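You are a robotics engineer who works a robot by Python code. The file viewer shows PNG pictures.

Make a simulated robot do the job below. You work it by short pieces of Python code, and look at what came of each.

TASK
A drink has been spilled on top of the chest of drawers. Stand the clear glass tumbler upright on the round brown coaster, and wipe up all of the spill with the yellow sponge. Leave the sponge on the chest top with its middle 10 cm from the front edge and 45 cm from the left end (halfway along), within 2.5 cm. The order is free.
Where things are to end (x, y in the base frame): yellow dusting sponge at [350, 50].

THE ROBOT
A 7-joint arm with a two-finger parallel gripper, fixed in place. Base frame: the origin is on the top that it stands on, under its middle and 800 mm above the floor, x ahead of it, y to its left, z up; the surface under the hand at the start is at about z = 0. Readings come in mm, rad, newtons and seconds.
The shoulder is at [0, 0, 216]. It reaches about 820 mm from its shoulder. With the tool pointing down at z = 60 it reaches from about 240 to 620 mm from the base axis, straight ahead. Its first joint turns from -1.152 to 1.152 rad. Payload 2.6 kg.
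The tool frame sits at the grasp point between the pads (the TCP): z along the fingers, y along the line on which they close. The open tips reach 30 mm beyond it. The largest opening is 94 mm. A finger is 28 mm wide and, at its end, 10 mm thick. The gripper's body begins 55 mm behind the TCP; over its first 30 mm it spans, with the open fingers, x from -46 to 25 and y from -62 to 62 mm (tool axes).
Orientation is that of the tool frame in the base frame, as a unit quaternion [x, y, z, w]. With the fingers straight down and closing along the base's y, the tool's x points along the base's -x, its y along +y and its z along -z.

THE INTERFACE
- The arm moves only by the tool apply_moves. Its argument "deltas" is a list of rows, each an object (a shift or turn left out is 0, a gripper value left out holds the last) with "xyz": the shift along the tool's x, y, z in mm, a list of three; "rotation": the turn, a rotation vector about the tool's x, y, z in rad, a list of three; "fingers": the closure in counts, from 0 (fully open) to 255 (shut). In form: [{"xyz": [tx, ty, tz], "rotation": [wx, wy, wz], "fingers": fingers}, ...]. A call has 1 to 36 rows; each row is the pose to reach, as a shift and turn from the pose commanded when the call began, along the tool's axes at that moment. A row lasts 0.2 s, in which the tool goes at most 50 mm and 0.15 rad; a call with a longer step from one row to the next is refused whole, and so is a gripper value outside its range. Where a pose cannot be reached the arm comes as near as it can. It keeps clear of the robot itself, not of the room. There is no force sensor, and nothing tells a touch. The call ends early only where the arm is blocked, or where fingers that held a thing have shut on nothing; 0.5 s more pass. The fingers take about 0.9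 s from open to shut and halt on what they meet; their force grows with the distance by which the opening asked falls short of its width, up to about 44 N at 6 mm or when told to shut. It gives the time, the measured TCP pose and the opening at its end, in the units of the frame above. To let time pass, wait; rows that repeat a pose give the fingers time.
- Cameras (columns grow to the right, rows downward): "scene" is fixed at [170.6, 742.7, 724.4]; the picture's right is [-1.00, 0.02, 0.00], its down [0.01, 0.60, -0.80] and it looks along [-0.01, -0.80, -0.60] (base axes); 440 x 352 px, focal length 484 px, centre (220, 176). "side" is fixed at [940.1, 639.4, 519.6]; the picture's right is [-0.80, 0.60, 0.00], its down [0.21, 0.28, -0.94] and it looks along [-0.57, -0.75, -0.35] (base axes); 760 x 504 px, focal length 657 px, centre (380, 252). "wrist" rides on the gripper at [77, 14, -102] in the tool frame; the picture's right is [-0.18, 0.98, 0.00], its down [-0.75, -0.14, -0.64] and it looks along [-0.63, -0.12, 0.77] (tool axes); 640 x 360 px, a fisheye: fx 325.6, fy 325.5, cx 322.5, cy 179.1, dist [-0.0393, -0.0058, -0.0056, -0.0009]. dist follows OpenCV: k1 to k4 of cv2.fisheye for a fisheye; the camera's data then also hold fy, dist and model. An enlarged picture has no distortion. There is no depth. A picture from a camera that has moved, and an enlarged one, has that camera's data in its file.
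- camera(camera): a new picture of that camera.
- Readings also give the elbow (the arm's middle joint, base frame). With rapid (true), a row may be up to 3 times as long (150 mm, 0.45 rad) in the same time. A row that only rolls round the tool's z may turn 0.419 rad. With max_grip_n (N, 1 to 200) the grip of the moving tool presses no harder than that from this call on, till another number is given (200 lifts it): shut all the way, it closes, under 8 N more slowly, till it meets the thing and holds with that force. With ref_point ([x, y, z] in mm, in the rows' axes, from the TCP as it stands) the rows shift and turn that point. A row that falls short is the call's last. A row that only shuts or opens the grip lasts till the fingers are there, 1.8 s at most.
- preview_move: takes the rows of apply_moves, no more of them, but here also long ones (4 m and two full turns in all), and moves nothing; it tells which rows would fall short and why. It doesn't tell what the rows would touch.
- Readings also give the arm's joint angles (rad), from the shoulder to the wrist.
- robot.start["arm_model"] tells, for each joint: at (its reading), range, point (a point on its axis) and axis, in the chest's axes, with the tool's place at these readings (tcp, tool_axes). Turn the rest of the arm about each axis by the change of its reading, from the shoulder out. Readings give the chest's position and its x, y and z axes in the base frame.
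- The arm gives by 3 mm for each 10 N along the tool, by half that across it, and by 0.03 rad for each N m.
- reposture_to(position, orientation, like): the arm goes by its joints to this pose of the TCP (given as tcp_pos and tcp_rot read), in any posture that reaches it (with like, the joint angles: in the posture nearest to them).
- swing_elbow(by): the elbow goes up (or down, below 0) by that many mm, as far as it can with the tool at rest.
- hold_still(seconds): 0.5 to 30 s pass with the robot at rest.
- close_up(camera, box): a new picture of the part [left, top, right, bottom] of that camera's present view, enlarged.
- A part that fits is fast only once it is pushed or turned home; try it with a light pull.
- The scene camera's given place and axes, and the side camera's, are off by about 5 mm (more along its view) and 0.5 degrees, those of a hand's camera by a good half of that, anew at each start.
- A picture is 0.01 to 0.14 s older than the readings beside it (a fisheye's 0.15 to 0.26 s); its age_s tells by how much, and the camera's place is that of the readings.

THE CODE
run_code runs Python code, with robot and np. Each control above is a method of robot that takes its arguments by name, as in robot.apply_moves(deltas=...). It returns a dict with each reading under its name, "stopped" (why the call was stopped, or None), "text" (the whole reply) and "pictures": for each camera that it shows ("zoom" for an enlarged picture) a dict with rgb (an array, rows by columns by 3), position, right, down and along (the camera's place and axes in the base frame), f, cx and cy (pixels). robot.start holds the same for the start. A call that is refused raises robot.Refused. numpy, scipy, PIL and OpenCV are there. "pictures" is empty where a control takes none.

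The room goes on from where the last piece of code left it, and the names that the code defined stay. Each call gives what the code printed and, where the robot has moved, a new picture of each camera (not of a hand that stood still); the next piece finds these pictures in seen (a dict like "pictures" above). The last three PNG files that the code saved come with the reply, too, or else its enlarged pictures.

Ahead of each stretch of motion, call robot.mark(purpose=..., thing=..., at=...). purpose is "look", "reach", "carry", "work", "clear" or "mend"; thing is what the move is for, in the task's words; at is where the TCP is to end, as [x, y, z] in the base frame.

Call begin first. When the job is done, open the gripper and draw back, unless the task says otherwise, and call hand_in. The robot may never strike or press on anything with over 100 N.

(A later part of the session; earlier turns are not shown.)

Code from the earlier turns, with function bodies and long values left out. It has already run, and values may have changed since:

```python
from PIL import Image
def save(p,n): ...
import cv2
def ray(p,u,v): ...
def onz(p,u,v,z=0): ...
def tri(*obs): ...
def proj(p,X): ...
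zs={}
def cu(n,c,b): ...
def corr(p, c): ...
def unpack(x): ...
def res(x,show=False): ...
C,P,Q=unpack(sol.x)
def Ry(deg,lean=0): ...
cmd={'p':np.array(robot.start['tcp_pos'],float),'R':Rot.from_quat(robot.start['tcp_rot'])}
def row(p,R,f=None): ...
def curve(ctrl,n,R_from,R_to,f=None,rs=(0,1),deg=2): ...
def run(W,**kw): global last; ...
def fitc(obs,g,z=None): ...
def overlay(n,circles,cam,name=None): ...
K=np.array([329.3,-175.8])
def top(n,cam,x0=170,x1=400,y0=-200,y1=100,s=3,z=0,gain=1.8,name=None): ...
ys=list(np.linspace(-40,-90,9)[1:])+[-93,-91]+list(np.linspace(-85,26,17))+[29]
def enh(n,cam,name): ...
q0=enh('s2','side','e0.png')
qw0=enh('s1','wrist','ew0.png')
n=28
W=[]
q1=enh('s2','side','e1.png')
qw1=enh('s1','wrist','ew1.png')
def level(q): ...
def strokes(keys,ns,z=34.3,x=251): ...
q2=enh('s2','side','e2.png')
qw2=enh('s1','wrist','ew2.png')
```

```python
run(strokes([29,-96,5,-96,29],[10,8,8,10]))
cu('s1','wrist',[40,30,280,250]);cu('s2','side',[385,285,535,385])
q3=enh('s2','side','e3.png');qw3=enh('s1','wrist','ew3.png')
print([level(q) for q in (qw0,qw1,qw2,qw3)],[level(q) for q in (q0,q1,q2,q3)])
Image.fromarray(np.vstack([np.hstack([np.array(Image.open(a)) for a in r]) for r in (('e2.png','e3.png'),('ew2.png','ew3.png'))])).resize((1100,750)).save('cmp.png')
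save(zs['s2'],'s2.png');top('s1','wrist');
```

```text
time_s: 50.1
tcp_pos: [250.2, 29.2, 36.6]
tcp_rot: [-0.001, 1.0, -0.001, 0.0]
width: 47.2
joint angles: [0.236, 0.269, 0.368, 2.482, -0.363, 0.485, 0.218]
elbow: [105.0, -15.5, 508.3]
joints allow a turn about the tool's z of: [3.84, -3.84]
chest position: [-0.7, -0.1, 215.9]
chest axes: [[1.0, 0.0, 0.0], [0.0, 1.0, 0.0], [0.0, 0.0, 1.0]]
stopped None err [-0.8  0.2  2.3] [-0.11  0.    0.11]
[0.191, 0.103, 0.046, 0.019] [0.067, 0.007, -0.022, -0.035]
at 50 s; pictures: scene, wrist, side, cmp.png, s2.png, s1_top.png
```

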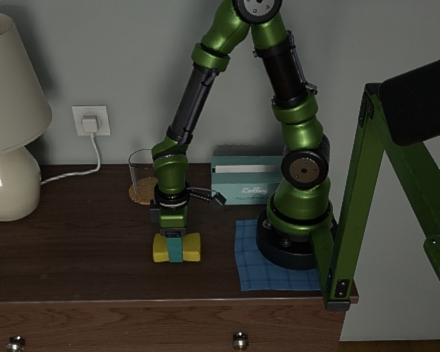

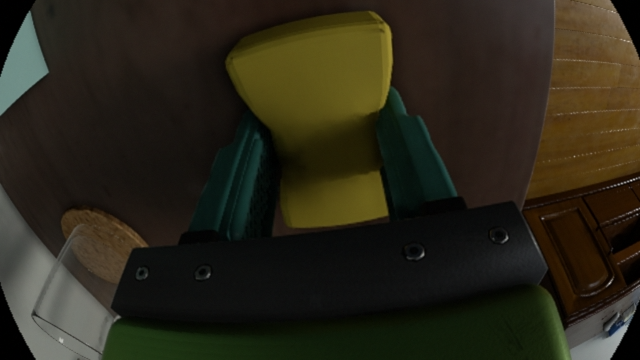

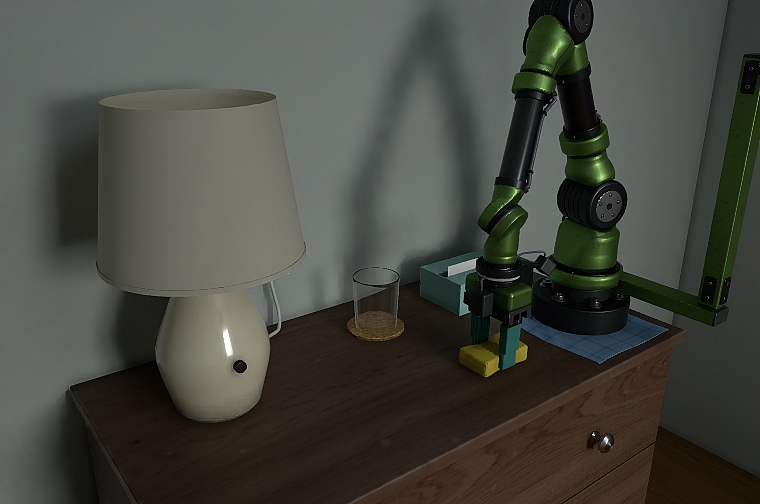

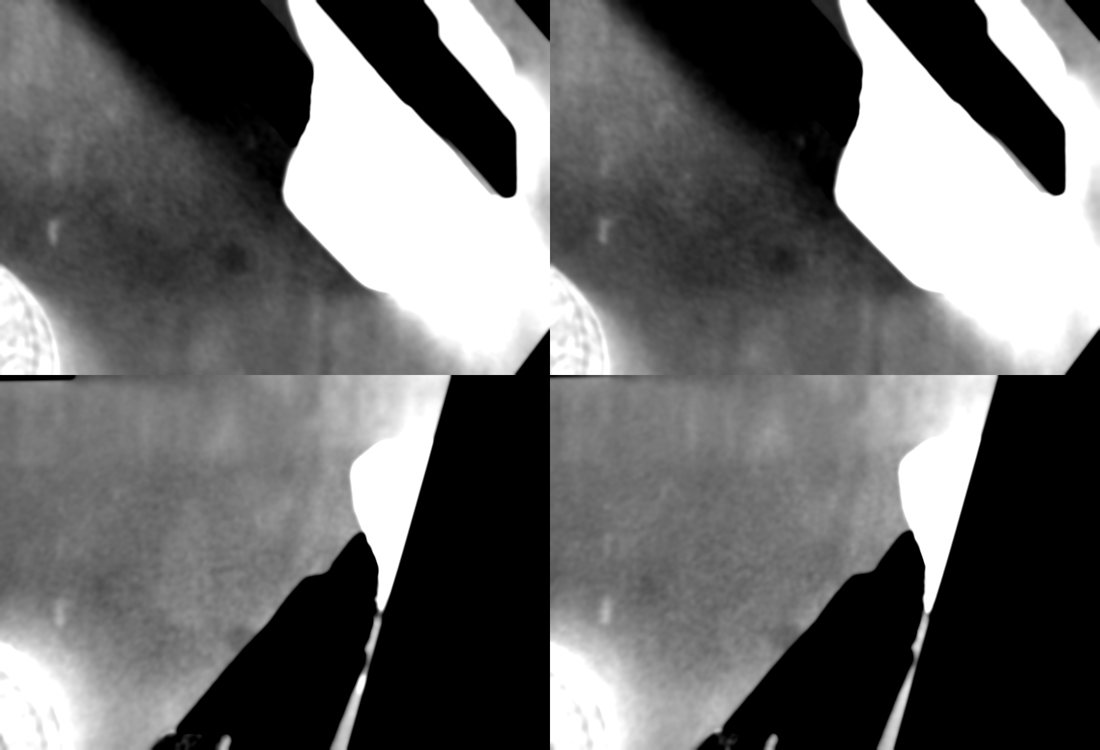

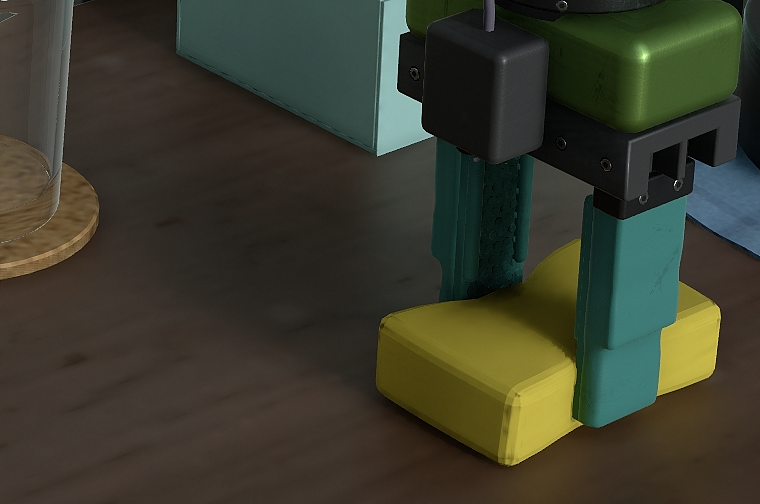

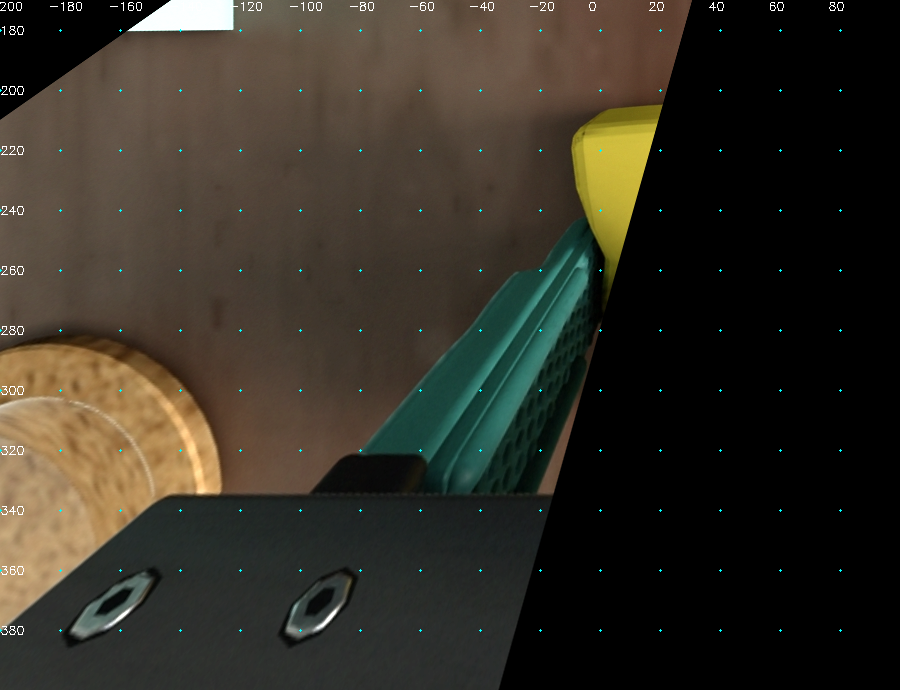

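```python
robot.mark(purpose='carry',thing='yellow sponge',at=[350,50,37])
run(curve([cmd['p'],[253,29.5,66],[350,50,66],[350,50,37]],8,cmd['R'],Ry(0),130))
cu('s1','wrist',[60,0,380,120]);cu('s2','side',[385,290,555,403]);cu('s3','scene',[125,180,245,276])
a=top('s1','wrist');b=top('s2','side');c=top('s3','scene')
enh('s1','wrist','f1.png');enh('s2','side','f2.png');enh('s3','scene','f3.png')
Image.fromarray(np.hstack([np.array(Image.open(a)) for a in ('f1.png','f3.png')])).resize((1320,450)).save('cmp.png')
save(zs['s3'],'s3.png');top('s1','wrist');
```

```text
time_s: 52.1
tcp_pos: [350.9, 48.7, 37.6]
tcp_rot: [-0.001, 1.0, 0.001, 0.001]
width: 47.2
joint angles: [0.188, 0.485, 0.377, 2.105, -0.487, 0.698, 0.225]
elbow: [167.4, -23.3, 475.6]
joints allow a turn about the tool's z of: [4.014, -3.665]
chest position: [-0.7, -0.1, 215.9]
chest axes: [[1.0, 0.0, 0.0], [0.0, 1.0, 0.0], [0.0, 0.0, 1.0]]
stopped None err [ 0.9 -1.3  0.6] [ 0.11 -0.11  0.11]
at 52 s; pictures: scene, wrist, side, cmp.png, s3.png, s1_top.png
```

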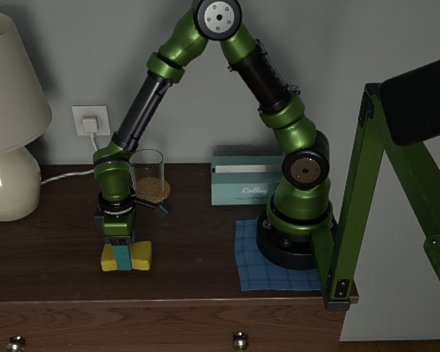

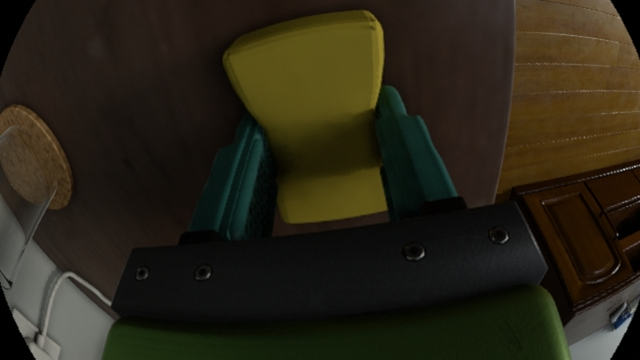

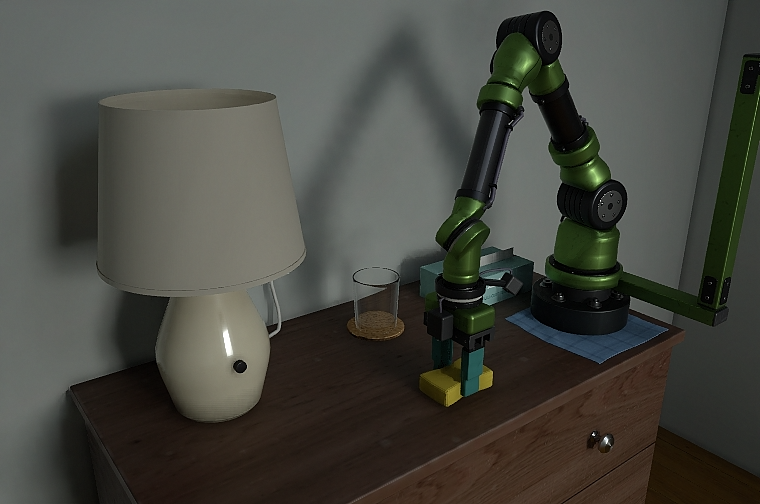

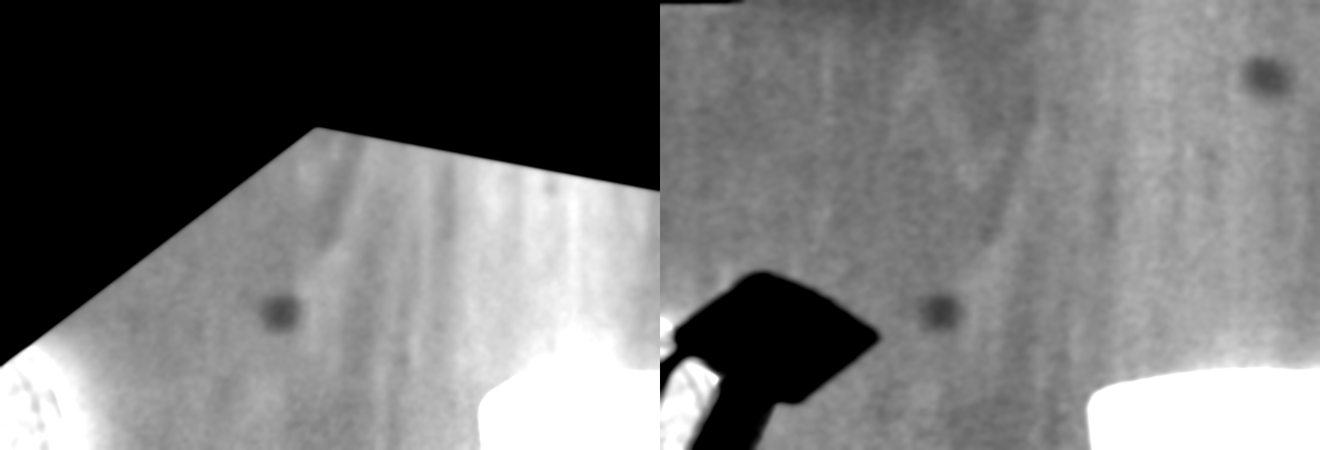

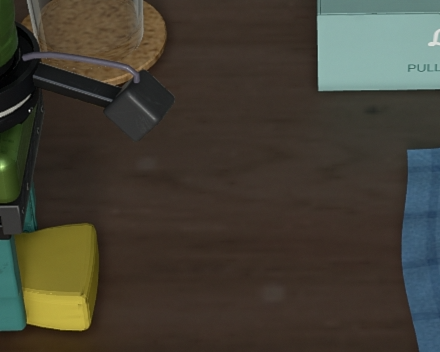

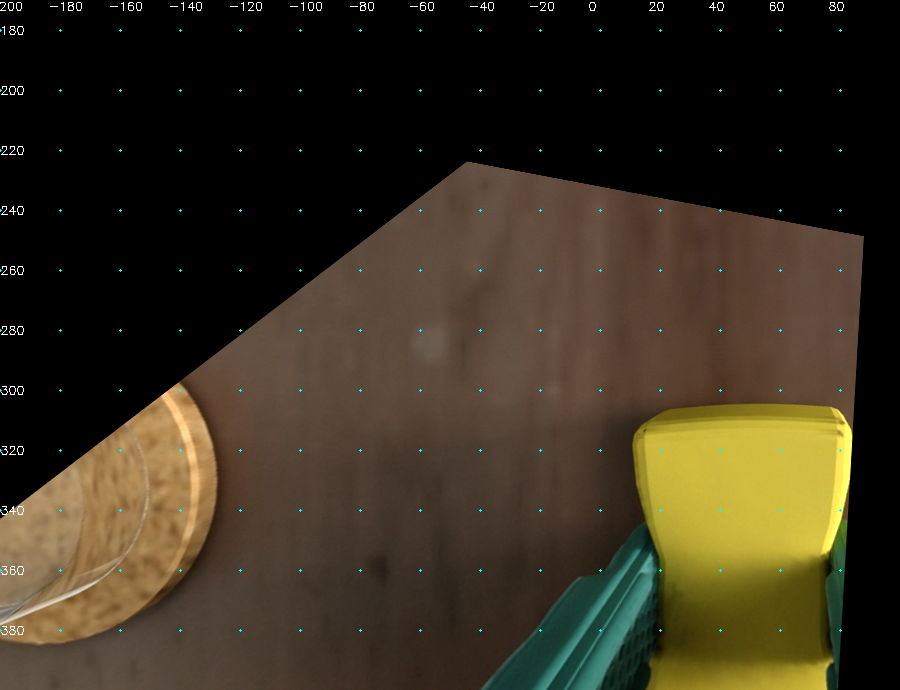

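```python
robot.mark(purpose='clear',thing='yellow sponge',at=[350,50,190])
run([(cmd['p'].copy(),cmd['R'],0)]+curve([cmd['p'],[350,50,190]],6,cmd['R'],Ry(0),0))
cu('s1','wrist',[80,0,400,140]);cu('s2','side',[330,255,560,415]);cu('s3','scene',[80,140,250,276])
d=corr(zs['s2'],C['side'])
overlay('s2',[(*K,98,40),(*K,6,50),(350,50,30,25)],'side');overlay('s1',[(350,50,30,25)],'wrist')
```

```text
time_s: 54.5
tcp_pos: [349.7, 49.6, 191.1]
tcp_rot: [-0.001, 1.0, 0.001, 0.001]
width: 94.3
joint angles: [0.283, 0.15, 0.457, 1.946, -0.419, 1.244, -0.138]
elbow: [69.4, -8.3, 518.2]
joints allow a turn about the tool's z of: [3.142, -2.967]
chest position: [-0.7, -0.1, 215.9]
chest axes: [[1.0, 0.0, 0.0], [0.0, 1.0, 0.0], [0.0, 0.0, 1.0]]
stopped None err [-0.3 -0.4  1.1] [ 0.11 -0.11  0.11]
at 55 s; pictures: scene, wrist, side, s3.png, s2.png, s1.png
```

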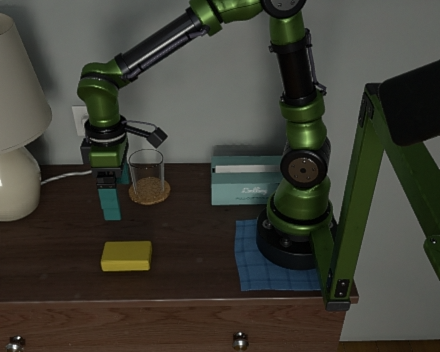

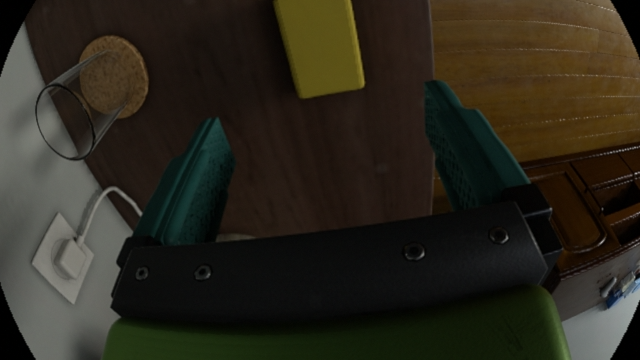

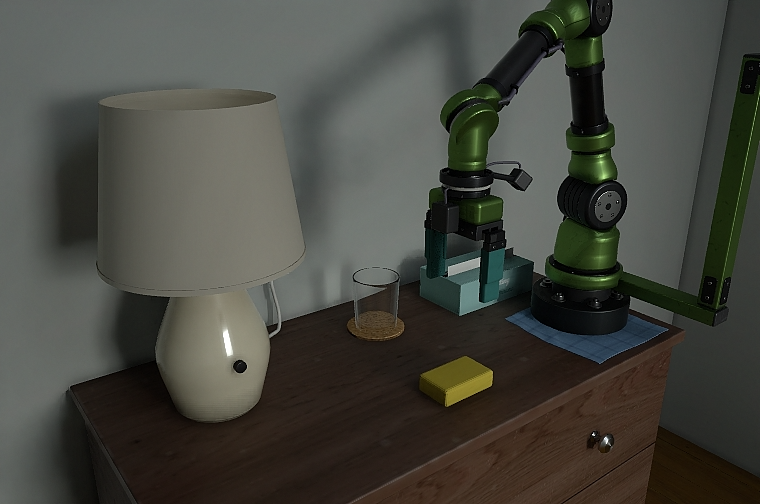

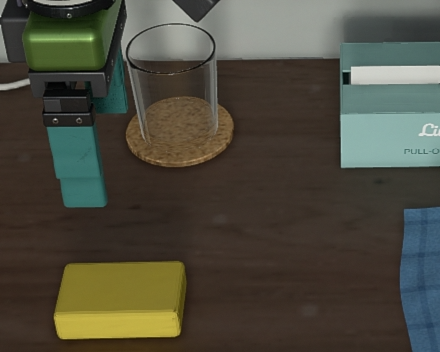

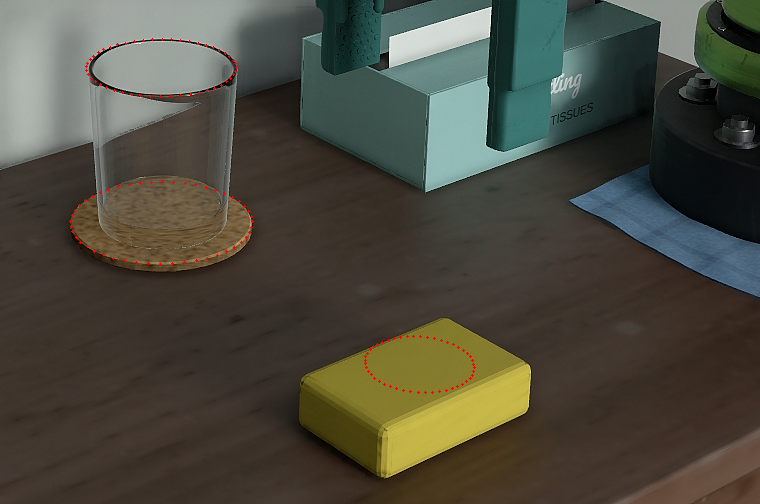

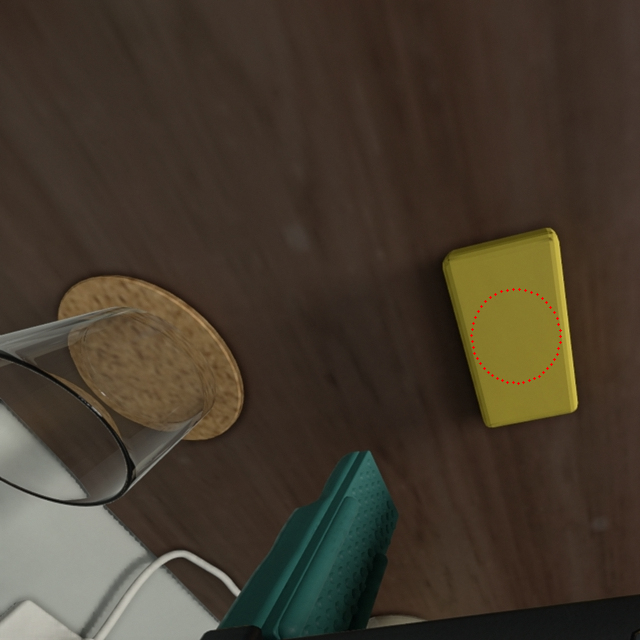

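```python
e=corr(zs['s3'],C['scene'])
X=[tri((d,*a),(e,*b))[0] for a,b in [((302,379),(64,264)),((445,318),(184,261)),((530,366),(181,311)),((385,427),(54,314))]]
print(X,np.mean(X,0))
```

```text
[array([399.4 ,  24.7 ,  28.04]), array([305.  ,  20.81,  25.55]), array([302.32,  74.14,  23.8 ]), array([397.6 ,  78.67,  28.81])] [351.08  49.58  26.55]
at 55 s; pictures: none, as the robot has not moved
```

Request:
hand_in()

```text
Handed in.
```

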